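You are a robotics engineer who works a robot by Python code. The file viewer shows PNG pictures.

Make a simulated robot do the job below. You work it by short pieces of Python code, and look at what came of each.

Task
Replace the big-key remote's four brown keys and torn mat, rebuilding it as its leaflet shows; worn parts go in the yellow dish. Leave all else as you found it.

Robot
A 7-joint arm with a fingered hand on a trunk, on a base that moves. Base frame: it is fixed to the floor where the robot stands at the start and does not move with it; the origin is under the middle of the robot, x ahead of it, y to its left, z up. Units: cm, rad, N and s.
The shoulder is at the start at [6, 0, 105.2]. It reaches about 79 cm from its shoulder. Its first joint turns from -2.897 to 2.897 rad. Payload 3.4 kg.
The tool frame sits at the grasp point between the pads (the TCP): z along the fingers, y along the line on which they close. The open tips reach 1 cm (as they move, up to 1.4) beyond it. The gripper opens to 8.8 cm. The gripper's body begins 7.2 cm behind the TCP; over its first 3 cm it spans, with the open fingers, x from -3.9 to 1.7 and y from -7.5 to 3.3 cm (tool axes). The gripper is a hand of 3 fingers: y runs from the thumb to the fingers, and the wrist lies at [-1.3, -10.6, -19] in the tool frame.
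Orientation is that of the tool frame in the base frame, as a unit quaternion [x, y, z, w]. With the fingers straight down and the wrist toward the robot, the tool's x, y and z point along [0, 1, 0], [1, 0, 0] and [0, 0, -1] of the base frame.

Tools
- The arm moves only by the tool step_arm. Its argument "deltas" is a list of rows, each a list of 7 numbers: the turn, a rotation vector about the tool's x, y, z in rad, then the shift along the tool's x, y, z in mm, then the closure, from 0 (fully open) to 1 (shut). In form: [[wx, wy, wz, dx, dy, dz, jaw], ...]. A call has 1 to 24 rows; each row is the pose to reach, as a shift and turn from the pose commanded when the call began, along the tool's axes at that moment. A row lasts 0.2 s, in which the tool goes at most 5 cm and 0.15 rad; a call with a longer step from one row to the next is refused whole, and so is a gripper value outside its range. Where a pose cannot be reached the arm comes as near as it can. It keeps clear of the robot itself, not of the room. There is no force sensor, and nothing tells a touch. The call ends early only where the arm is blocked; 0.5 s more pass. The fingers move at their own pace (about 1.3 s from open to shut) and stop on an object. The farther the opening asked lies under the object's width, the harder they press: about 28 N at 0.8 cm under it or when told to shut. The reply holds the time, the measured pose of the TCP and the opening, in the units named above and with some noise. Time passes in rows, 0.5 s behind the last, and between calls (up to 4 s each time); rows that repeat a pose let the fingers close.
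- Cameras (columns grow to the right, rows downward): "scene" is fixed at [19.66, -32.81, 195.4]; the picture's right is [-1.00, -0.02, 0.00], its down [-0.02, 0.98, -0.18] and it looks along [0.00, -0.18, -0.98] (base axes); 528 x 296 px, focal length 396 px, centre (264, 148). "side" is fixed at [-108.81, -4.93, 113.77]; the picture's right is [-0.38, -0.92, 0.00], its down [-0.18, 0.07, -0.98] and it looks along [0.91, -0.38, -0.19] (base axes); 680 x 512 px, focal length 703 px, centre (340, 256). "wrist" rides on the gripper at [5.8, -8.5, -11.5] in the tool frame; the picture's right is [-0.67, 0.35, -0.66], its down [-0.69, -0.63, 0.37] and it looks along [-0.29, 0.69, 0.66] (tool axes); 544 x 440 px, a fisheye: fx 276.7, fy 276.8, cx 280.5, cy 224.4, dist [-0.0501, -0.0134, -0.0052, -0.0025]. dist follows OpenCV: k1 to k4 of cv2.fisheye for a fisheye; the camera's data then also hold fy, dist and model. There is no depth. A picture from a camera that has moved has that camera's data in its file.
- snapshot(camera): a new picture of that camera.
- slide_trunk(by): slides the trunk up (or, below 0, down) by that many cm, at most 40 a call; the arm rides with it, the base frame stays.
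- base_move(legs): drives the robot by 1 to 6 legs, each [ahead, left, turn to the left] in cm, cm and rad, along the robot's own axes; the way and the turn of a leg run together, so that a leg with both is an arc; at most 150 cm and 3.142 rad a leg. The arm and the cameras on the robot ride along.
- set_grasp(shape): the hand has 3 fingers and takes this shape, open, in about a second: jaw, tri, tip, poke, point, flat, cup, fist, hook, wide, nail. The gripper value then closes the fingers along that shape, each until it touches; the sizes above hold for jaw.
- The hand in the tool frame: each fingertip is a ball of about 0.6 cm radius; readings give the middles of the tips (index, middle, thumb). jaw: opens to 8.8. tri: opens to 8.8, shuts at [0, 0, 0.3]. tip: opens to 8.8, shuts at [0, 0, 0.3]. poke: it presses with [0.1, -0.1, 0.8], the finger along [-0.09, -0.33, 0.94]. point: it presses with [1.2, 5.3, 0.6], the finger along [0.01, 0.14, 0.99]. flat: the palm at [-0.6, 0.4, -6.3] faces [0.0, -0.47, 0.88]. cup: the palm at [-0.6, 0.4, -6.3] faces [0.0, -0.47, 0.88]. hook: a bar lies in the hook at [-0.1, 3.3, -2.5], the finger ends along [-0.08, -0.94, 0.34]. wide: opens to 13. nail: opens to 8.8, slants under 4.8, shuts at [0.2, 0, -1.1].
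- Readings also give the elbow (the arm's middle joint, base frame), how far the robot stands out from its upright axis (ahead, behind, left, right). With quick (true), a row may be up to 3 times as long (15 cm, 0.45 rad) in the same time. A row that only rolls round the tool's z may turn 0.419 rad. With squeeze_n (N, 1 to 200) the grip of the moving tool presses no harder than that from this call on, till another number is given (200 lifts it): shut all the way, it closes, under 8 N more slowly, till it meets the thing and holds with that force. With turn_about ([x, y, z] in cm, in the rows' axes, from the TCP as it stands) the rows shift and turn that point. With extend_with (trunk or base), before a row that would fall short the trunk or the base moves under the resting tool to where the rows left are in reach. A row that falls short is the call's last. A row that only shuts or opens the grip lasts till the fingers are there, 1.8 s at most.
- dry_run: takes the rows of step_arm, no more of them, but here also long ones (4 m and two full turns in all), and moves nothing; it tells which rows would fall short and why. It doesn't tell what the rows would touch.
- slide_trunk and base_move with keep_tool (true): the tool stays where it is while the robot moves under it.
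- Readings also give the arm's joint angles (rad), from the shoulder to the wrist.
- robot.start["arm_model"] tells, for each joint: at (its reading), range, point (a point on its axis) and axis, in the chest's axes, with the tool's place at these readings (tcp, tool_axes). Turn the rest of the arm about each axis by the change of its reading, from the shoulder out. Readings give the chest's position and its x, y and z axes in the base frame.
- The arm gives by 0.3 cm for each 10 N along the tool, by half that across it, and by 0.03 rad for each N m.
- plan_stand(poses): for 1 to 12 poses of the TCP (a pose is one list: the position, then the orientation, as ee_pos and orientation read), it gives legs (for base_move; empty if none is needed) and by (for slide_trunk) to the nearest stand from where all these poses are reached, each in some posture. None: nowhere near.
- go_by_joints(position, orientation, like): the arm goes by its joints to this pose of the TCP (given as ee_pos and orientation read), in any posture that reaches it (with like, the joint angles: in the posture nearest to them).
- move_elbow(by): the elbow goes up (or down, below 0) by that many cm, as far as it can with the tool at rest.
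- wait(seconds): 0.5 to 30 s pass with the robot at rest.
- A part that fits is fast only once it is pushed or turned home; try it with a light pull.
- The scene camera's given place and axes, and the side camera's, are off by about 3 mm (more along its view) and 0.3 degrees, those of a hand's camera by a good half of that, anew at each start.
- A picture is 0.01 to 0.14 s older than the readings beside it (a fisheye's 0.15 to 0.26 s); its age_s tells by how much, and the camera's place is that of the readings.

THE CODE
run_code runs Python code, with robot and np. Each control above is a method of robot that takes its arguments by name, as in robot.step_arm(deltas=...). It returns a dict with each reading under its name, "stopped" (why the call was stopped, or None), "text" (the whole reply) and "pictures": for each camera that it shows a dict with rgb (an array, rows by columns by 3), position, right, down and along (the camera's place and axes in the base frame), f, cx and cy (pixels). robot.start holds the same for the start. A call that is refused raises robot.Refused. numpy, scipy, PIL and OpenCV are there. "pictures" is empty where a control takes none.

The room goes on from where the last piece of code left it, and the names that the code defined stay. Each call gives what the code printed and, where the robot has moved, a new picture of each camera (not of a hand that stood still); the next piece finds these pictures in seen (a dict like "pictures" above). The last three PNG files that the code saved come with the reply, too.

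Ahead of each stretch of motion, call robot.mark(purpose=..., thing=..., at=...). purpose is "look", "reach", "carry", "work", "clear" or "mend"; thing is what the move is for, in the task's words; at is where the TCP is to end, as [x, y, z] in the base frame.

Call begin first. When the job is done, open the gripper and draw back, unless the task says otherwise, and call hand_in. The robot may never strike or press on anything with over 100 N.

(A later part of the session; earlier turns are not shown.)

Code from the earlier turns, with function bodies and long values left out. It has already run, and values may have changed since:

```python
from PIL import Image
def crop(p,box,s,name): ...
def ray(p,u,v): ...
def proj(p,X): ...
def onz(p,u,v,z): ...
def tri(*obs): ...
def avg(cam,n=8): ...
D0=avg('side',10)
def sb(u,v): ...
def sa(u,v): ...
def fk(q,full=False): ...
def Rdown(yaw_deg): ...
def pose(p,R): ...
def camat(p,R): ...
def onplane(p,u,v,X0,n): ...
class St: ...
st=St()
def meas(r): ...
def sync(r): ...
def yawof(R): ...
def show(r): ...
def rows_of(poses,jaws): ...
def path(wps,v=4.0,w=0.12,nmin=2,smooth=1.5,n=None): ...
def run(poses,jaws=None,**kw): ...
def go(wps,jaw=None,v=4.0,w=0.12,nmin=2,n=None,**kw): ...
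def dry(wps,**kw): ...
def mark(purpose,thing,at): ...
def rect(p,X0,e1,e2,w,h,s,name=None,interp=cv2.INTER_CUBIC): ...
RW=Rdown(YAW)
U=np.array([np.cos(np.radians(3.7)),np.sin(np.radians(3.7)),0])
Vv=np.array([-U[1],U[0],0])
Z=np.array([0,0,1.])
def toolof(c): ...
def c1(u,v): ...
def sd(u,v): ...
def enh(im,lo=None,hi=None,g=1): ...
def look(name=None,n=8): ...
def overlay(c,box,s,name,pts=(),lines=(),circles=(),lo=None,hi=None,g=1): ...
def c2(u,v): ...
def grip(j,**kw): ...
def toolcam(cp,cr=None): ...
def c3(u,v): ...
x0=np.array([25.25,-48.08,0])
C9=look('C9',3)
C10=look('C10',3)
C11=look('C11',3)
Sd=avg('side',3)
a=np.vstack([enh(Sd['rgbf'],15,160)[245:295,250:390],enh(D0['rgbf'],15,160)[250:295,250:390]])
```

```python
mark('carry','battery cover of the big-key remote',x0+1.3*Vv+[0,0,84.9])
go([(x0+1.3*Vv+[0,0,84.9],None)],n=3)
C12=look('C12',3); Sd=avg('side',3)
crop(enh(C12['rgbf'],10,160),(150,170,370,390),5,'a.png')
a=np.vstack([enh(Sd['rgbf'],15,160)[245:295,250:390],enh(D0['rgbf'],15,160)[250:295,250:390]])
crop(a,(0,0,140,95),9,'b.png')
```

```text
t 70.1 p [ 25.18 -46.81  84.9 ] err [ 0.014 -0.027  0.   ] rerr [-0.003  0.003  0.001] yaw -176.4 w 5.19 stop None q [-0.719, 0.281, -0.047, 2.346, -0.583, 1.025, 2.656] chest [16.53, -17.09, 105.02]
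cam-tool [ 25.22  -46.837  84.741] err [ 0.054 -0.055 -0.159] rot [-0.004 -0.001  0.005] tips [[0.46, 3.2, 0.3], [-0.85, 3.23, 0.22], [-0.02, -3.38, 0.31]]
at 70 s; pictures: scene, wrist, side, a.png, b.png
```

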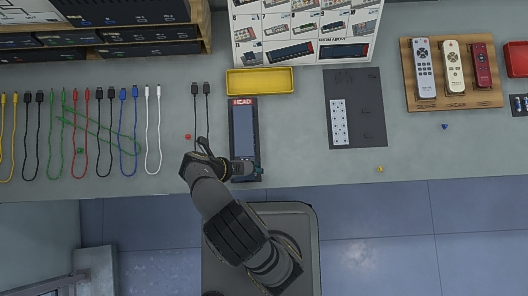

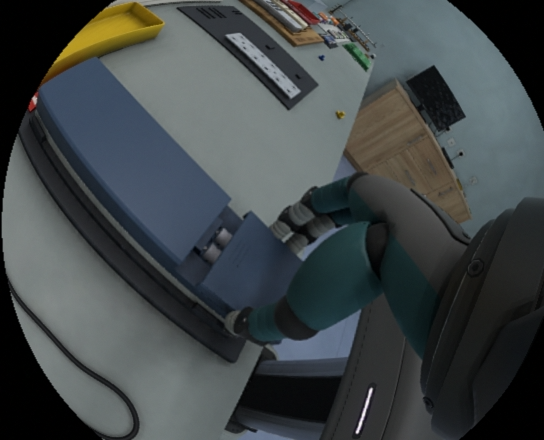

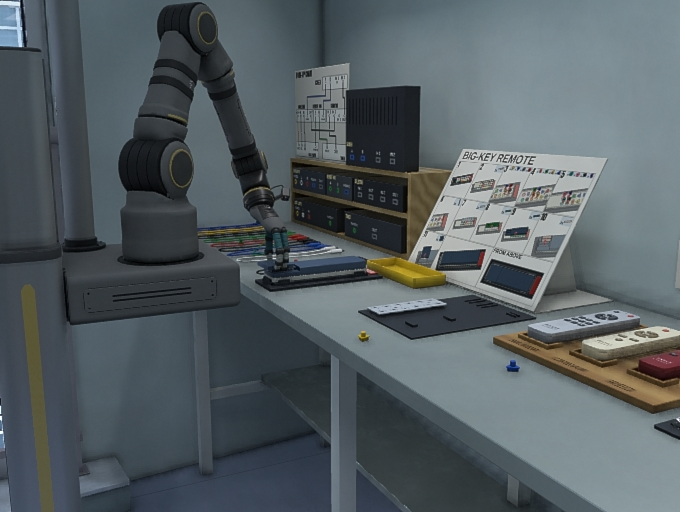

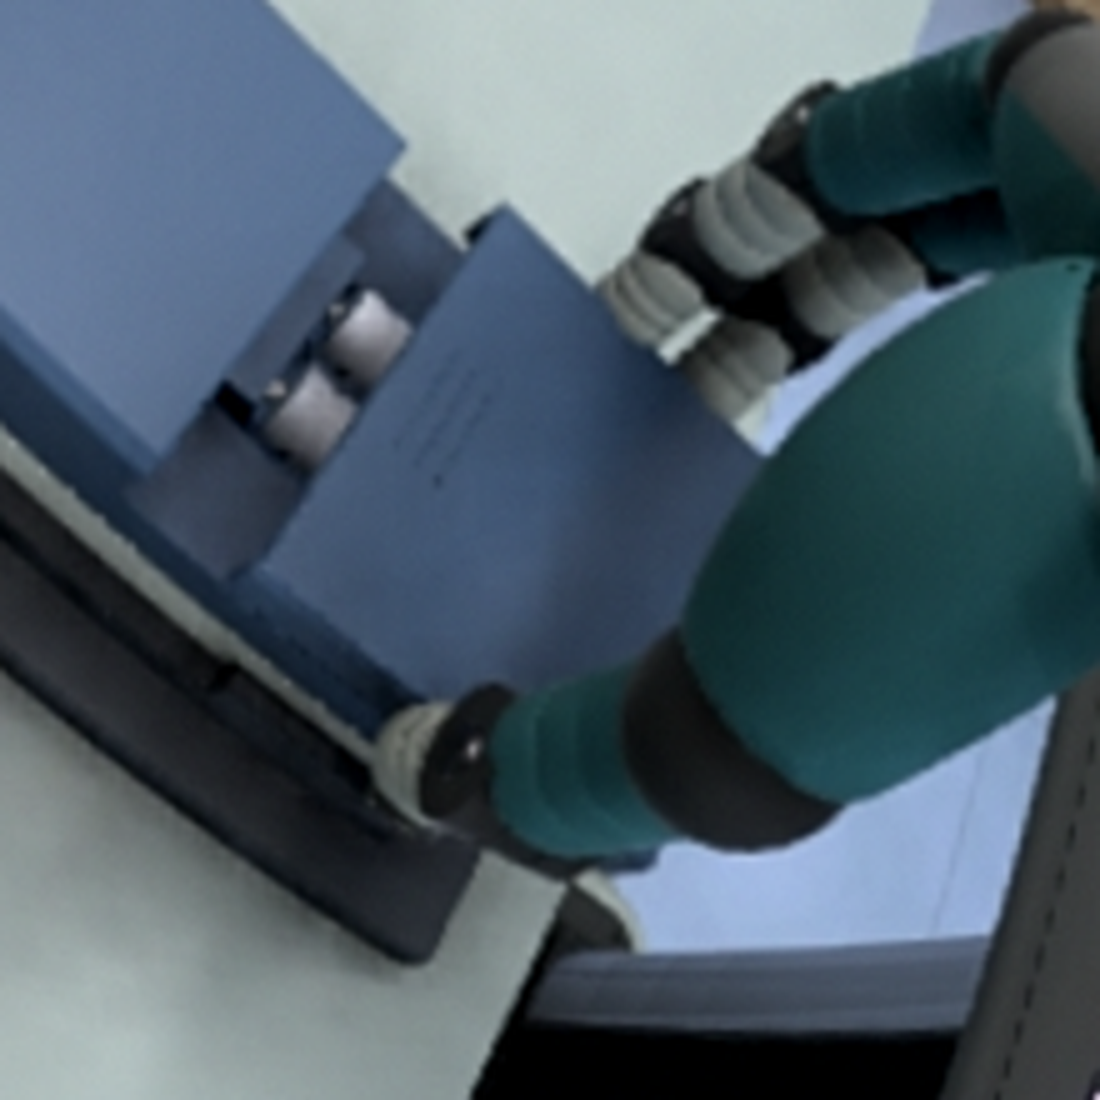

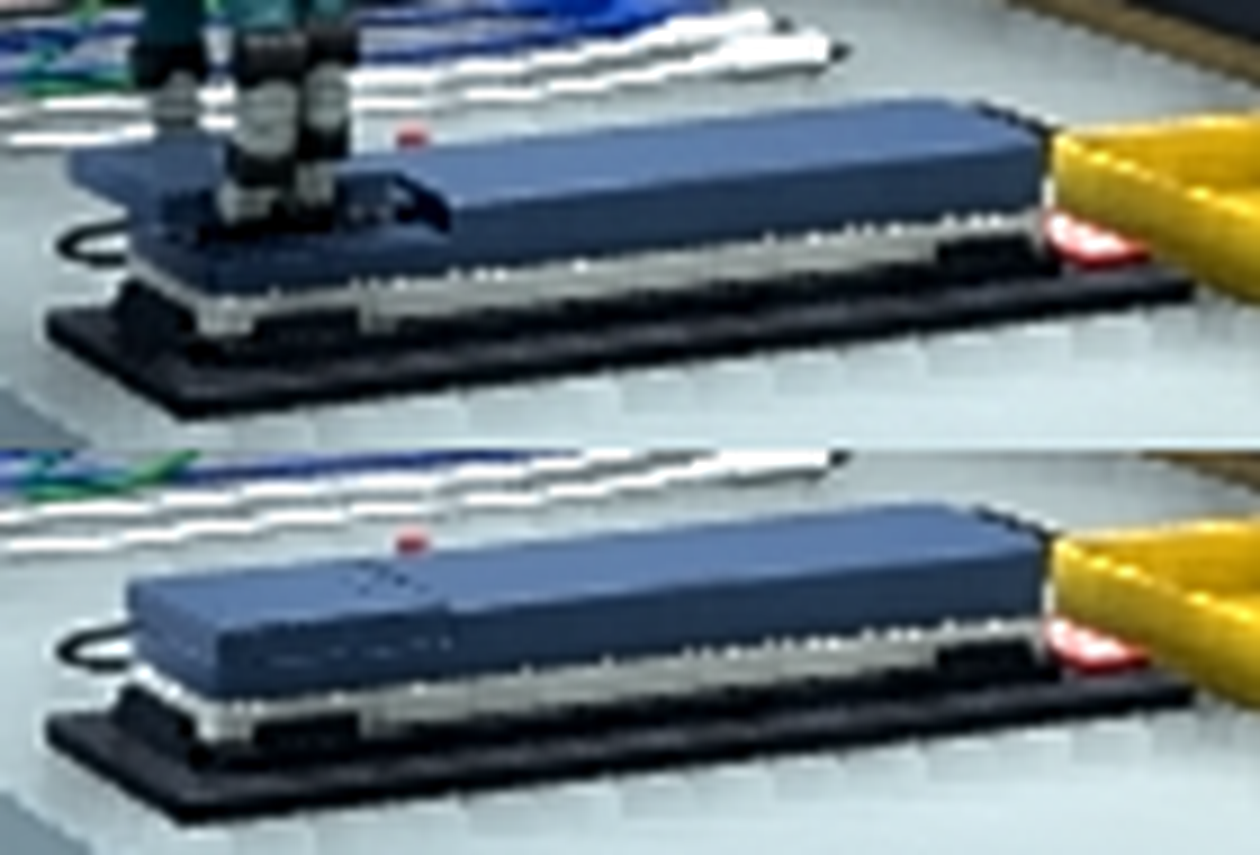

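```python
COV=np.array([6.2,-49.3,0])
mark('carry','battery cover of the big-key remote',COV+[0,0,81.15])
go([(x0+1.3*Vv-0.3*U+[0,0,86.2],None),((16.5,-46.2,86.3),None)],v=3.5)
B1=look('B1',8)
O=np.array([25.6,-55.8,0])
im=rect(B1,O+5*U+1.5*Vv+83.3*Z,-U,Vv,10,10.5,100); Image.fromarray(enh(im,10,170,0.8)).save('a.png')
crop(enh(B1['rgbf'],10,170,0.8),(0,200,200,400),5,'b.png')
```

```text
t 71.5 p [ 16.35 -46.18  86.2 ] err [-0.15  0.02 -0.1 ] rerr [0.    0.    0.001] yaw -176.4 w 5.19 stop None q [-0.581, 0.084, -0.18, 2.562, -0.757, 0.923, 2.545] chest [16.51, -17.08, 105.02]
cam-tool [ 16.304 -46.167  86.122] err [-0.196  0.033 -0.178] rot [-0.002  0.     0.005] tips [[0.46, 3.2, 0.3], [-0.85, 3.23, 0.22], [-0.02, -3.38, 0.31]]
at 72 s; pictures: scene, wrist, side, a.png, b.png
```

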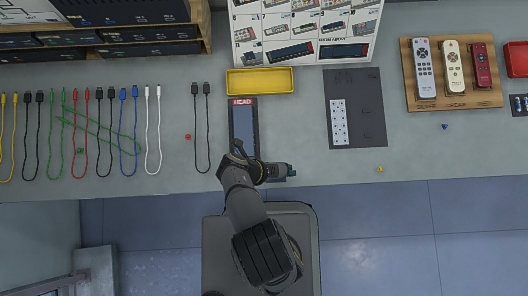

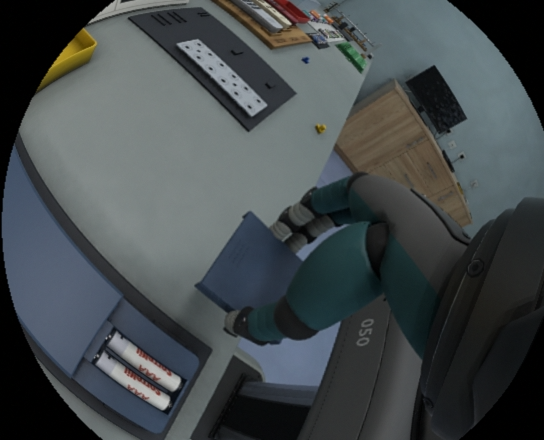

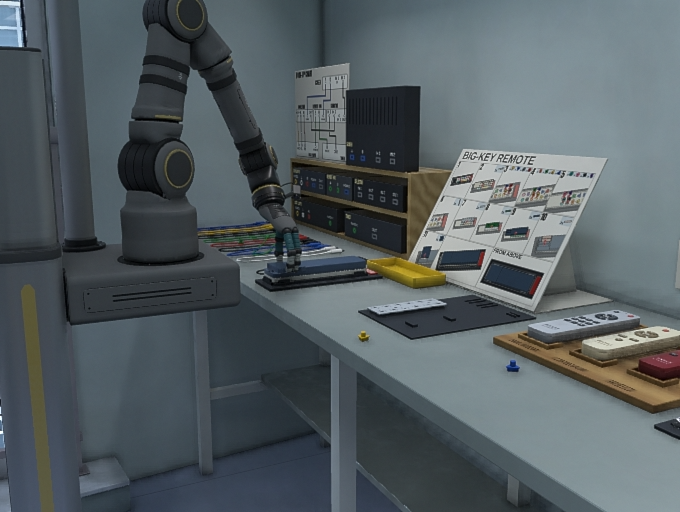

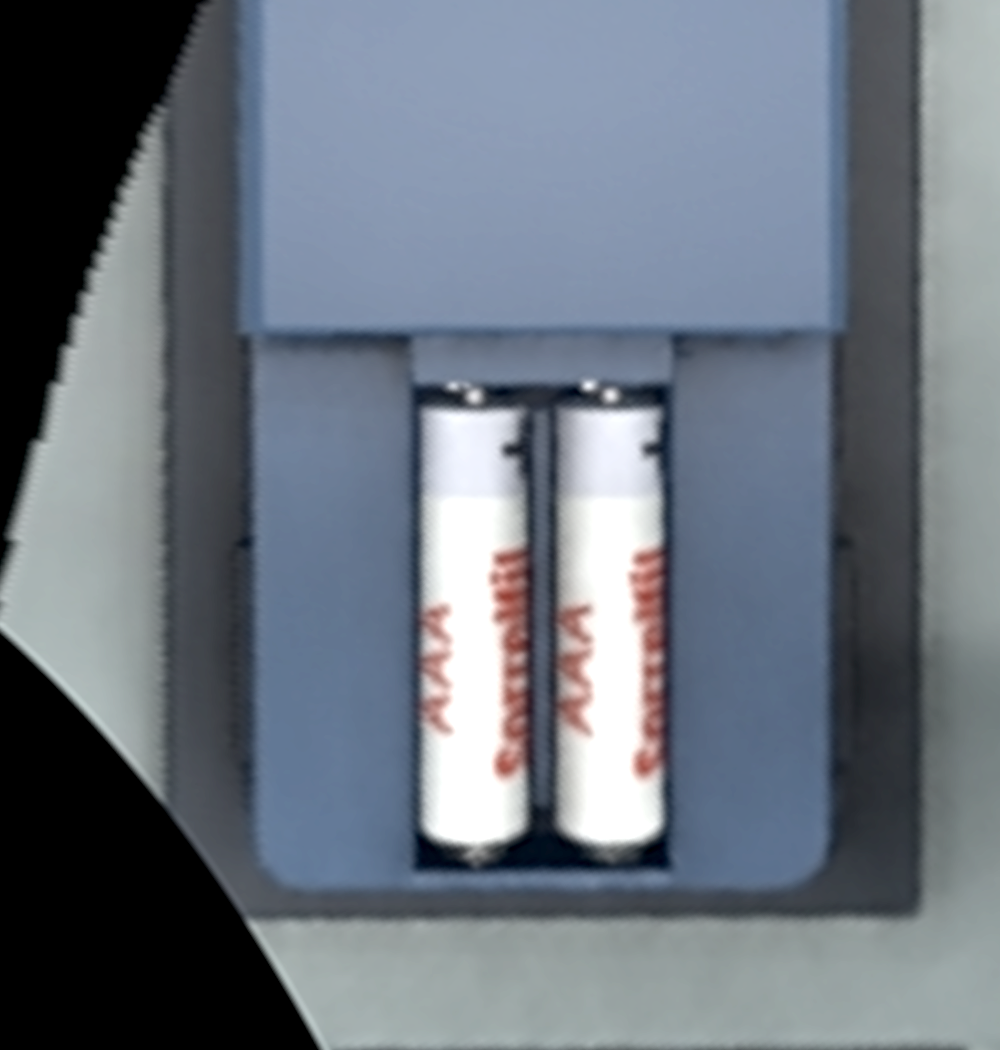

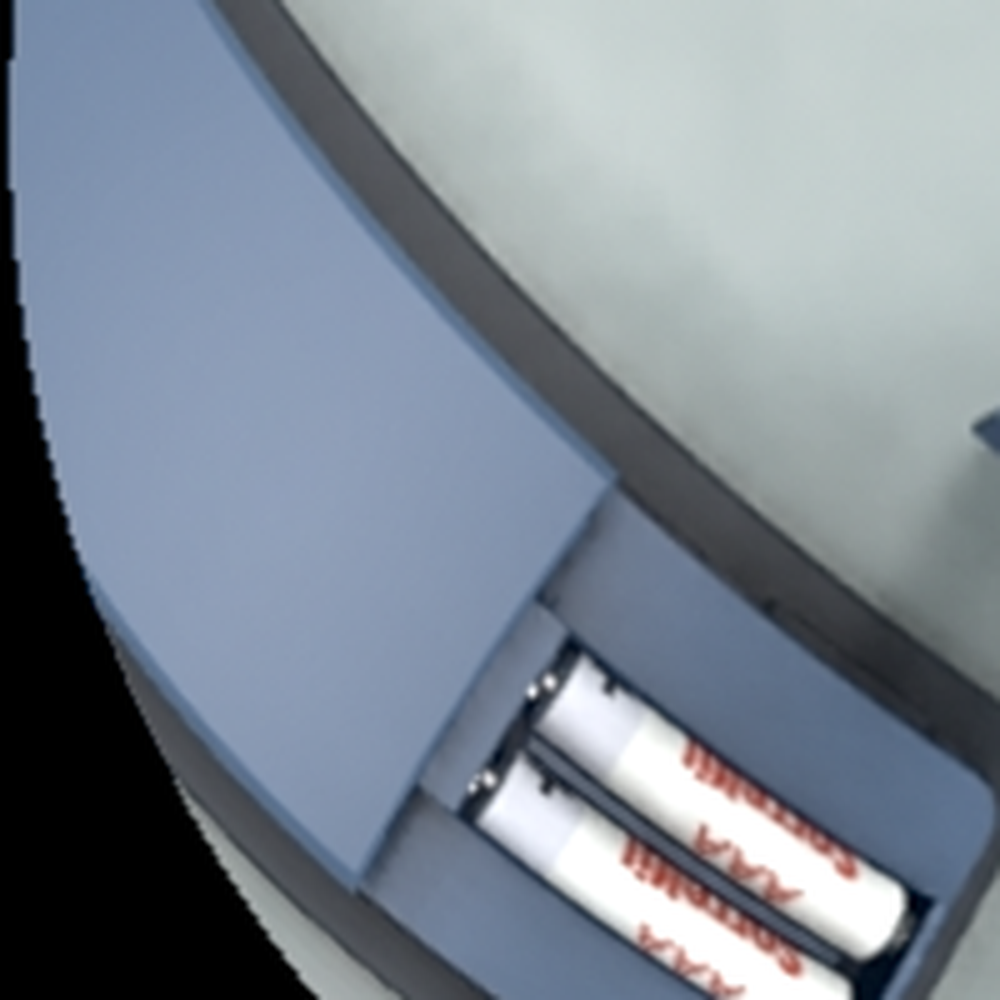

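```python
COV=np.array([6.3,-51.5,0])
dry([(COV+[0.6,0.3,84.0],None),(COV+[0,0,81.1],None)])
mark('carry','battery cover of the big-key remote',COV+[0,0,81.1])
go([(COV+[0.8,0.4,83.6],None),(COV+[0,0,82.0],None),(COV+[0,0,81.12],None)],v=3.0)
B2=look('B2',4); Sd=avg('side',3)
crop(enh(B2['rgbf'],10,160),(150,170,370,390),4,'a.png')
crop(enh(Sd['rgbf'],15,160),(270,245,410,320),9,'b.png')
```

```text
6 every row is in reach
fingertips at the last pose, as now bent (base frame): [[3.1, -52.2, 80.7], [3.0, -50.8, 80.7], [9.5, -51.3, 80.7]]
t 73.4 p [  6.27 -51.61  81.07] err [-0.03 -0.11 -0.05] rerr [-0.003 -0.     0.001] yaw -176.4 w 5.19 stop None q [-0.351, 0.41, -0.393, 2.421, -1.049, 0.579, 2.501] chest [16.5, -17.1, 105.03]
cam-tool [  6.171 -51.555  80.885] err [-0.129 -0.055 -0.235] rot [-0.002 -0.001  0.006] tips [[0.46, 3.2, 0.3], [-0.85, 3.23, 0.22], [-0.02, -3.38, 0.31]]
at 73 s; pictures: scene, wrist, side, a.png, b.png
```

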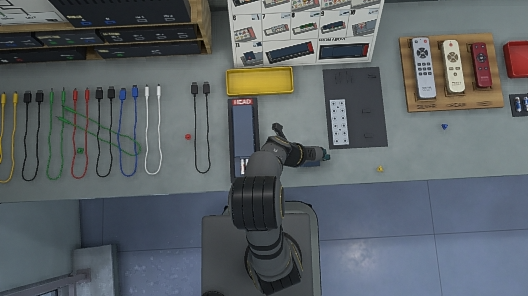

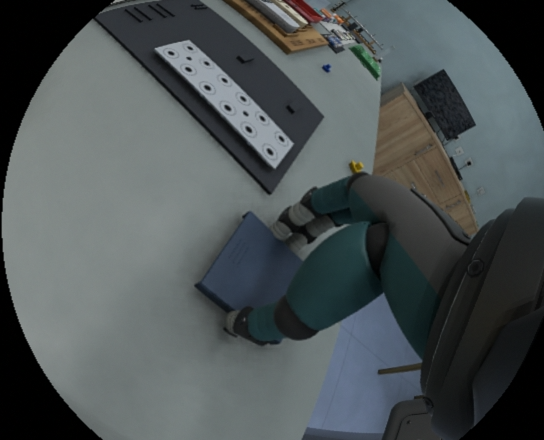

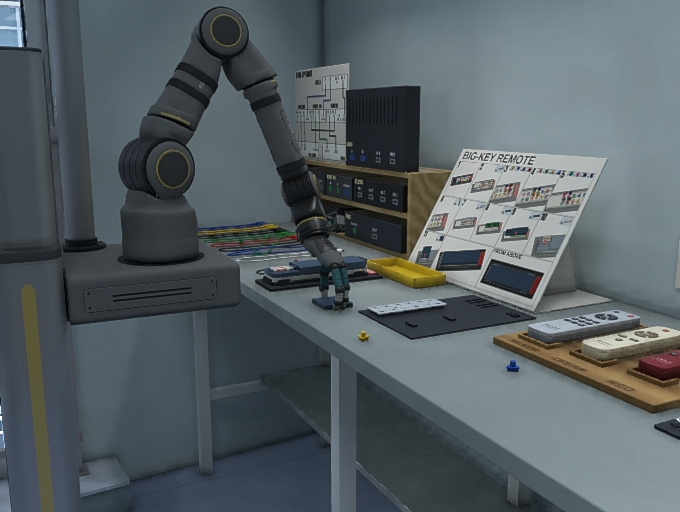

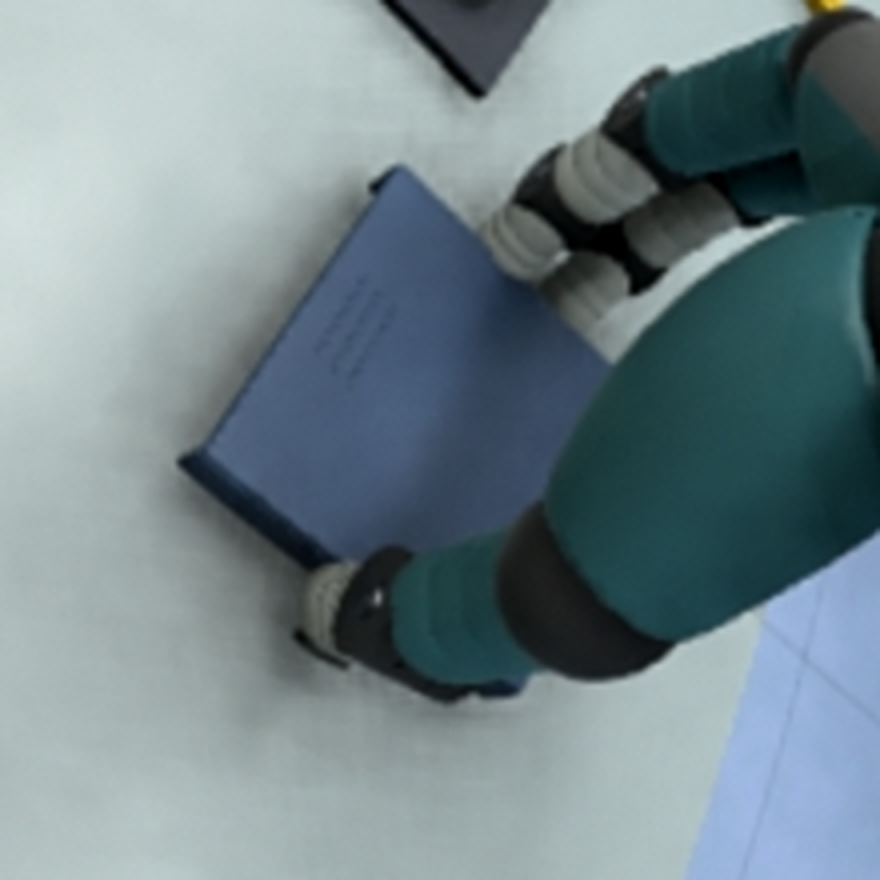

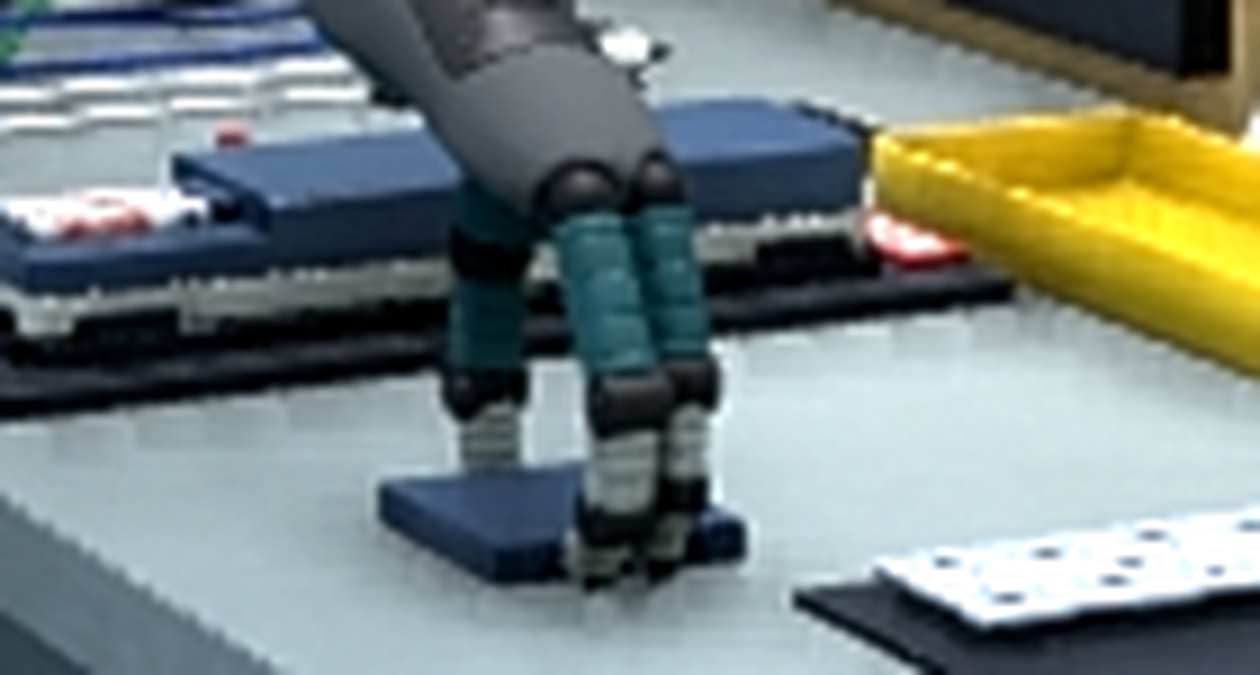

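```python
mark('clear','battery cover of the big-key remote',COV+[0,0,85])
run([(COV+[0,0,81.02],RW),(COV+[0,0,81.02],RW)],[0.55,0.2])
go([(COV+[0,0,83.0],None)],jaw=0.2,n=2)
B3=look('B3',6)
BS=O+2.5*Vv
mark('reach','back shell of the big-key remote',BS+[0,0,83.7])
go([(COV+[2,-0.3,86.0],None),(BS+[-3,0,86.6],None),(BS+[0.05,0,85.6],None),(BS+[0.05,0,83.75],None)],jaw=0.18,v=3.5)
K1=look('K1',6); Sd=avg('side',3)
crop(enh(K1['rgbf'],10,160),(150,170,370,390),4,'a.png')
crop(enh(Sd['rgbf'],15,160),(250,245,390,320),9,'b.png')
crop(enh(B3['rgbf'],10,200),(90,0,390,340),3.5,'c.png')
```

```text
t 75.2 p [  6.18 -51.54  81.09] err [-0.12 -0.04  0.07] rerr [-0.004  0.001  0.001] yaw -176.4 w 7.16 stop None q [-0.354, 0.414, -0.391, 2.417, -1.049, 0.581, 2.505] chest [16.51, -17.09, 105.03]
t 76.2 p [  6.26 -51.6   82.88] err [-0.04 -0.1  -0.12] rerr [-0.001  0.001  0.001] yaw -176.4 w 6.94 stop None q [-0.344, 0.323, -0.389, 2.433, -1.012, 0.634, 2.424] chest [16.5, -17.09, 105.02]
cam-tool [  6.204 -51.489  82.887] err [-0.096  0.011 -0.113] rot [-0.003 -0.001  0.004] tips [[0.5, 4.07, 0.33], [-0.99, 4.06, 0.33], [0.0, -4.21, 0.17]]
t 78.4 p [ 25.43 -53.34  83.56] err [-0.059 -0.035 -0.19 ] rerr [-0.003 -0.     0.001] yaw -176.4 w 7.01 stop None q [-0.641, 0.464, -0.093, 2.115, -0.609, 1.016, 2.546] chest [16.53, -17.1, 105.02]
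cam-tool [ 25.45  -53.272  83.514] err [-0.038  0.033 -0.236] rot [-0.004 -0.001  0.007] tips [[0.46, 4.22, 0.29], [-0.78, 4.25, 0.3], [0.0, -4.21, 0.17]]
at 78 s; pictures: scene, wrist, side, a.png, b.png, c.png
```

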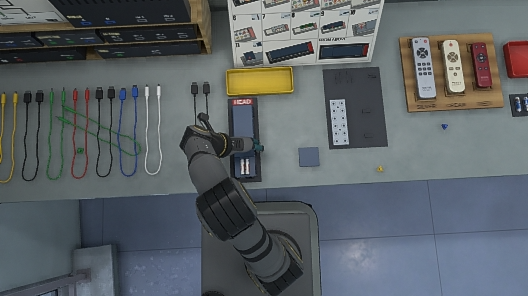

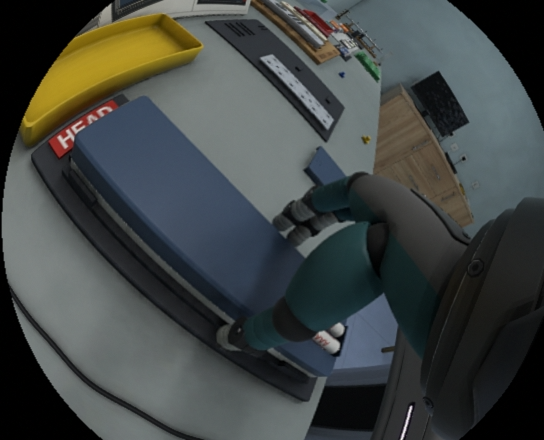

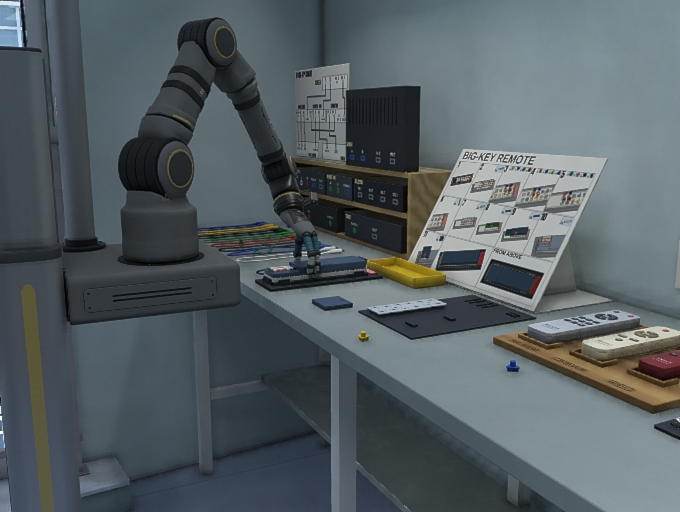

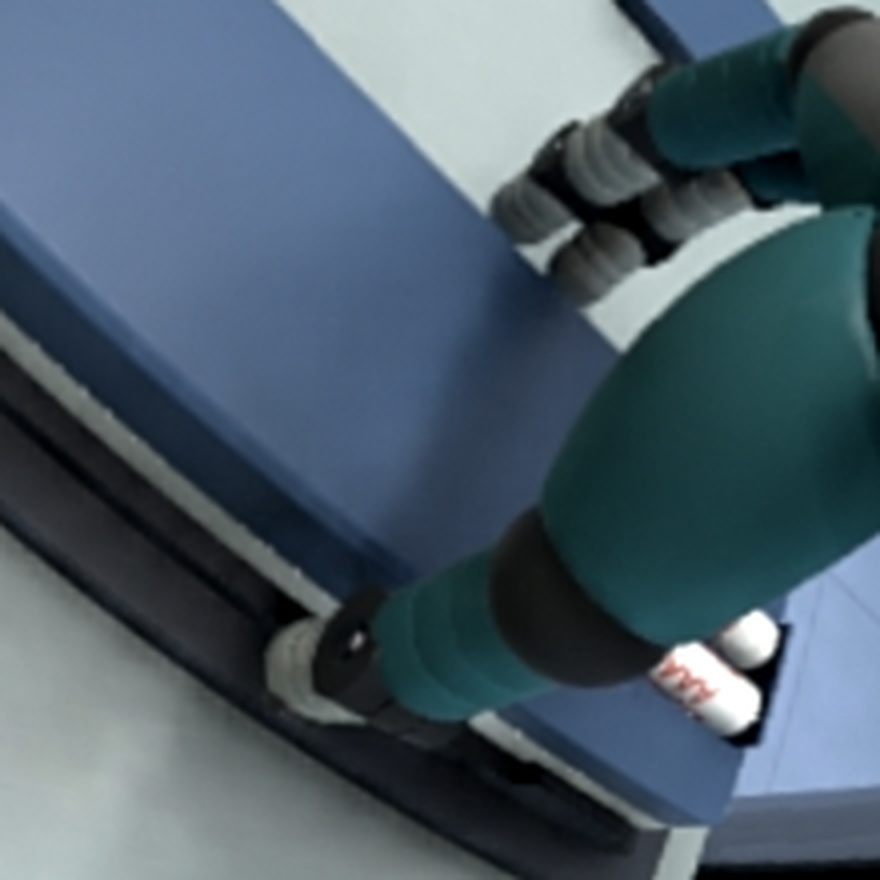

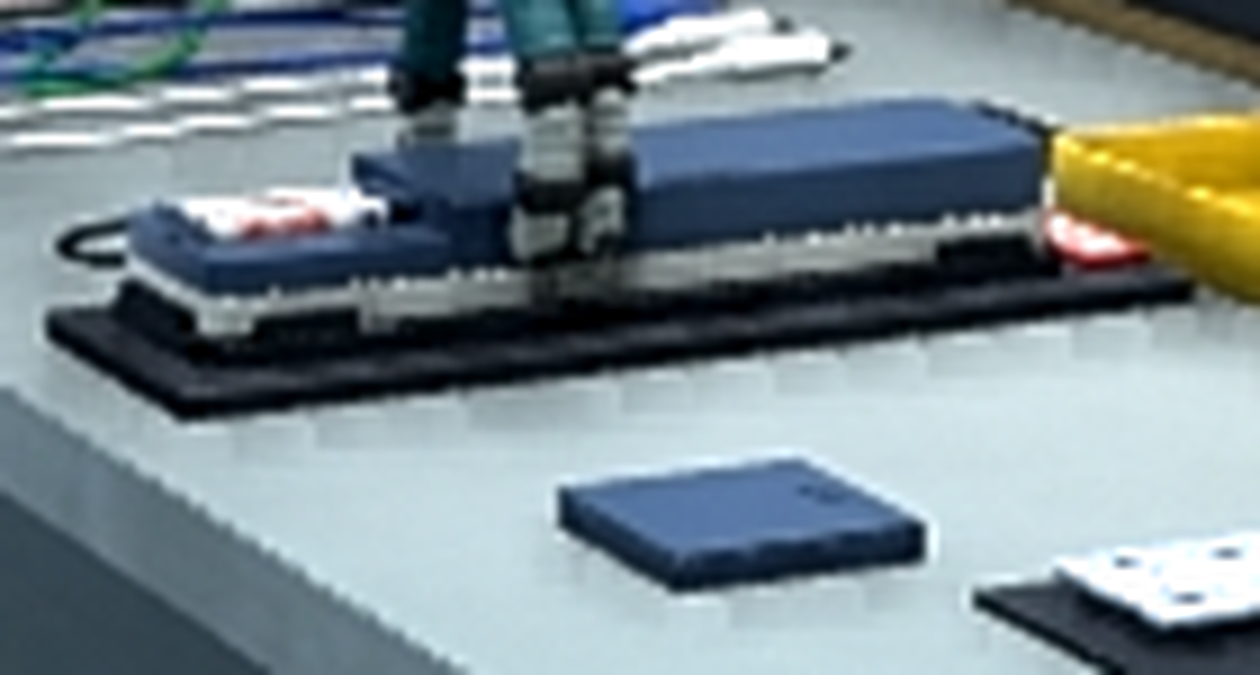

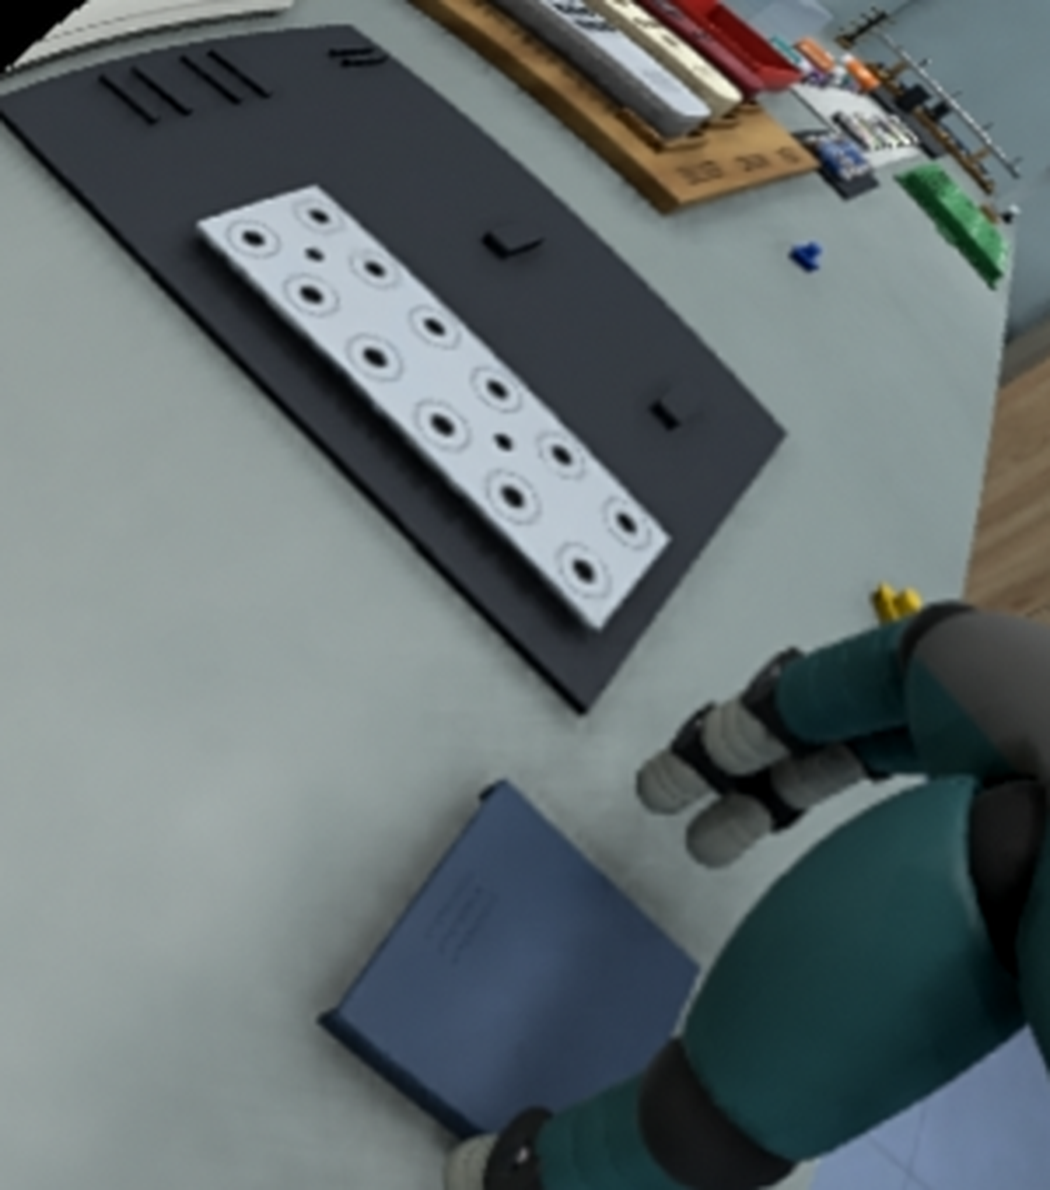

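```python
pb=st.p.copy()
r=grip(0.55,squeeze_n=20)
K2=look('K2',2)
mark('work','back shell of the big-key remote',pb+0.5*Vv)
go([(pb+0.5*Vv+[0,0,-0.05],None)],n=3)
K3=look('K3',3); Sd=avg('side',3)
crop(enh(K2['rgbf'],10,160),(20,80,370,420),2.6,'c.png')
crop(enh(K3['rgbf'],10,160),(20,80,370,420),2.6,'a.png')
a=np.vstack([enh(Sd['rgbf'],15,160)[245:295,250:390],enh(D0['rgbf'],15,160)[250:295,250:390]])
crop(a,(0,0,140,95),9,'b.png')
```

```text
t 79.8 p [ 25.41 -53.33  83.58] err [-0.079 -0.025 -0.17 ] rerr [-0.001  0.001  0.001] yaw -176.4 w 5.23 stop None q [-0.641, 0.463, -0.093, 2.117, -0.609, 1.014, 2.546] chest [16.53, -17.1, 105.02]
cam-tool [ 25.438 -53.274  83.523] err [-0.05   0.031 -0.227] rot [-0.003 -0.     0.006] tips [[0.54, 3.32, 0.34], [-0.89, 3.33, 0.33], [0.02, -3.2, 0.3]]
t 82.8 p [ 25.39 -53.23  83.62] err [-0.066 -0.424 -0.08 ] rerr [-0.     0.006 -0.003] yaw -176.1 w 4.89 stop None q [-0.646, 0.452, -0.093, 2.135, -0.614, 1.007, 2.555] chest [16.58, -17.37, 105.12]
cam-tool [ 25.316 -53.092  83.529] err [-0.14  -0.286 -0.171] rot [-0.     0.005  0.001] tips [[0.62, 3.31, 0.44], [-0.83, 3.33, 0.36], [0.17, -3.13, 0.36]]
at 88 s; pictures: scene, wrist, side, c.png, a.png, b.png
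```

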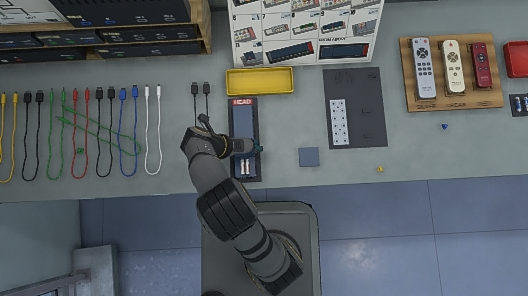

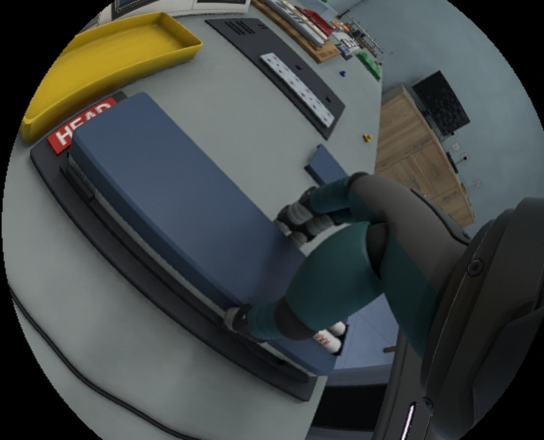

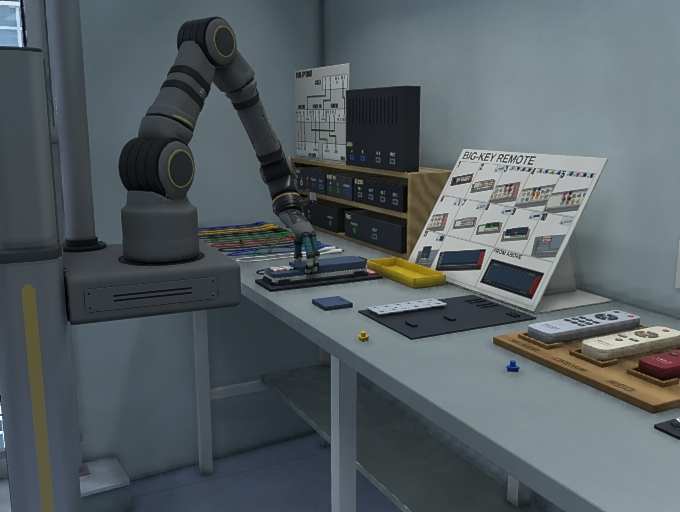

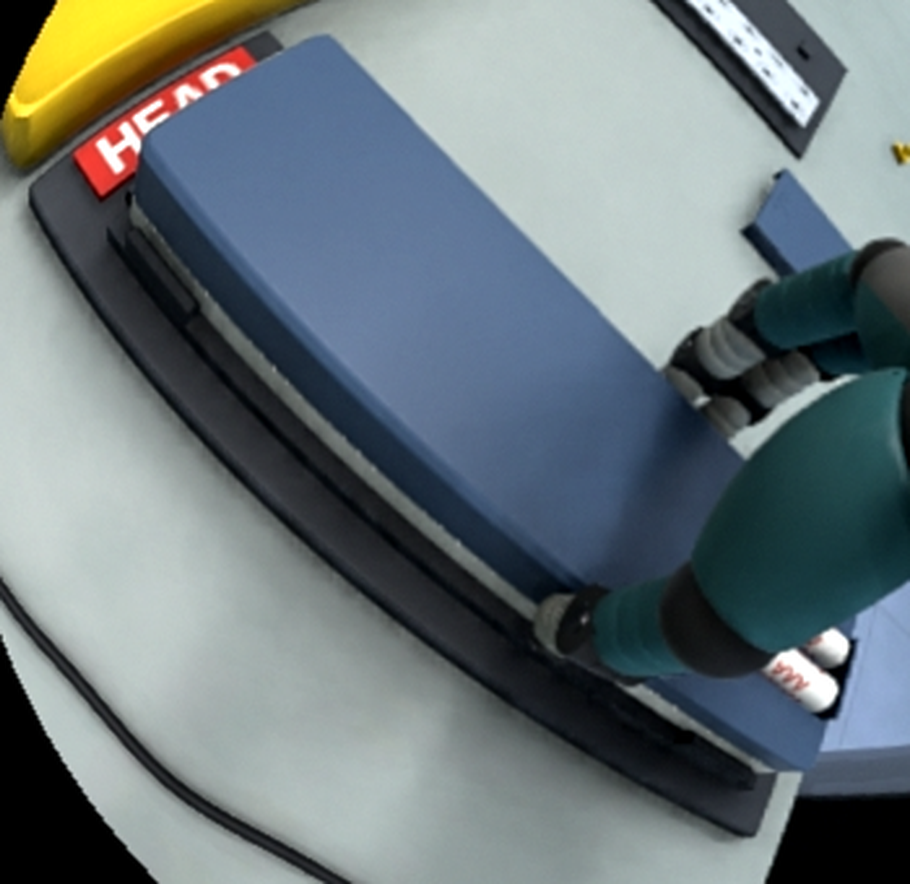

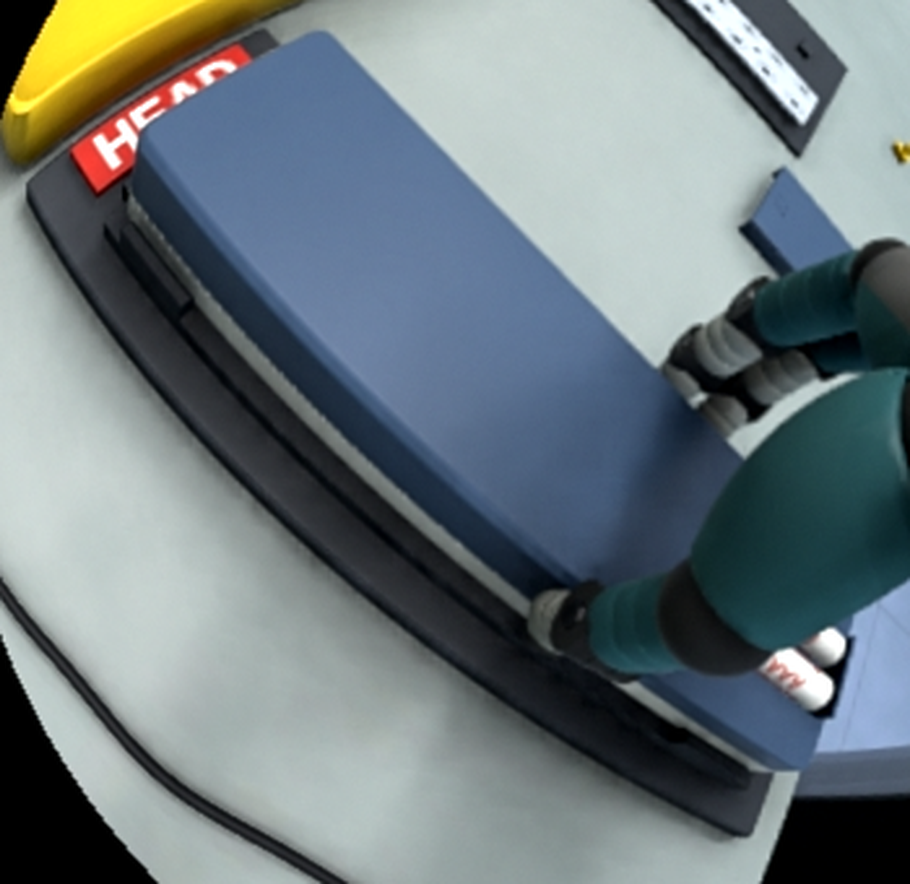

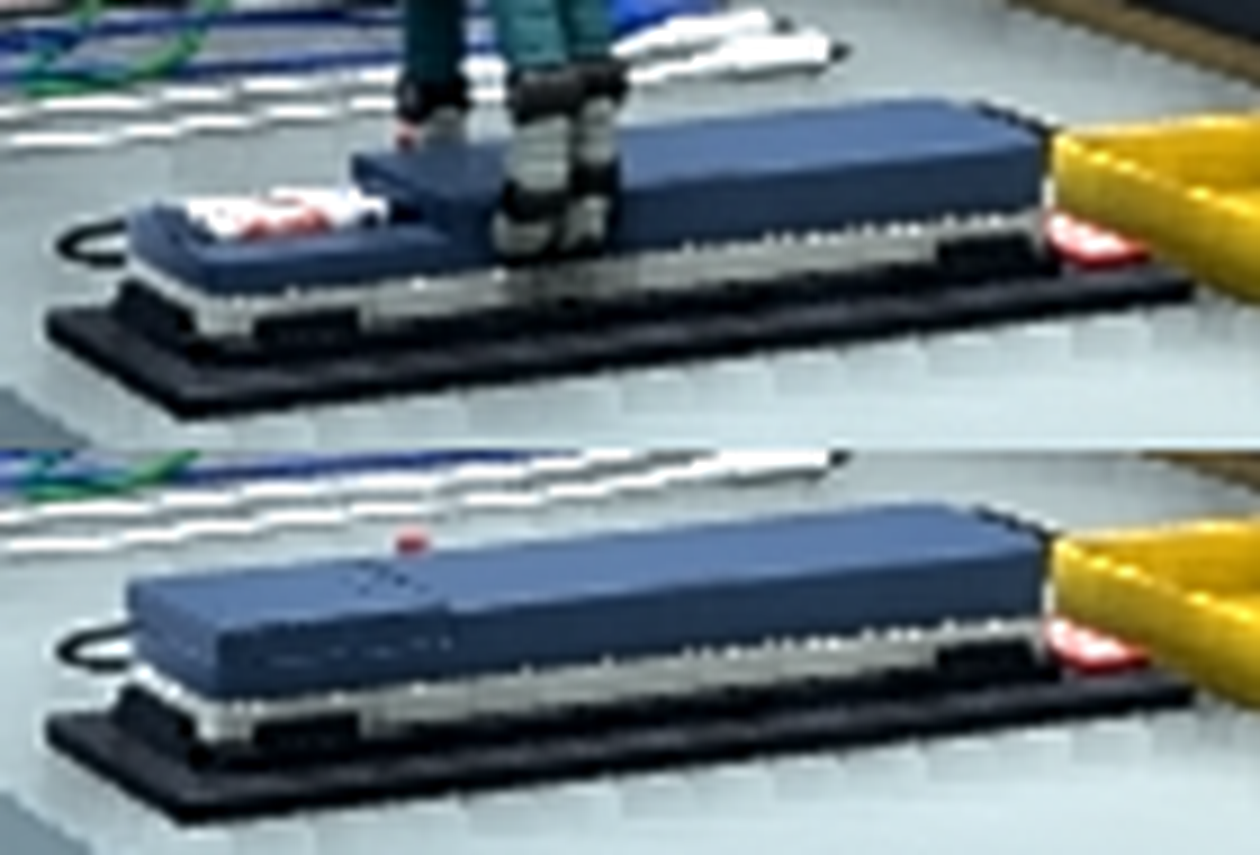

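```python
mark('work','back shell of the big-key remote',pb+[0,0,0.6])
run([(pb+0.2*Vv,RW),(pb,RW),(pb+[0,0,0.2],RW),(pb+[0,0,0.45],RW),(pb+[0,0,0.6],RW)],0.55)
K4=look('K4',3); Sd=avg('side',3)
crop(enh(K4['rgbf'],10,160),(20,80,370,420),2.6,'a.png')
a=np.vstack([enh(Sd['rgbf'],15,160)[245:295,250:390],enh(D0['rgbf'],15,160)[250:295,250:390]])
crop(a,(0,0,140,95),9,'b.png')
```

```text
t 90.4 p [ 25.46 -53.49  84.17] err [-0.029 -0.185 -0.18 ] rerr [-0.003  0.003  0.004] yaw -176.5 w 4.87 stop None q [-0.642, 0.443, -0.091, 2.117, -0.602, 1.033, 2.536] chest [16.65, -17.05, 105.25]
cam-tool [ 25.583 -53.385  84.159] err [ 0.095 -0.079 -0.191] rot [-0.003  0.     0.003] tips [[0.62, 3.31, 0.44], [-0.76, 3.42, 0.33], [-0.07, -3.23, 0.21]]
at 95 s; pictures: scene, wrist, side, a.png, b.png
```

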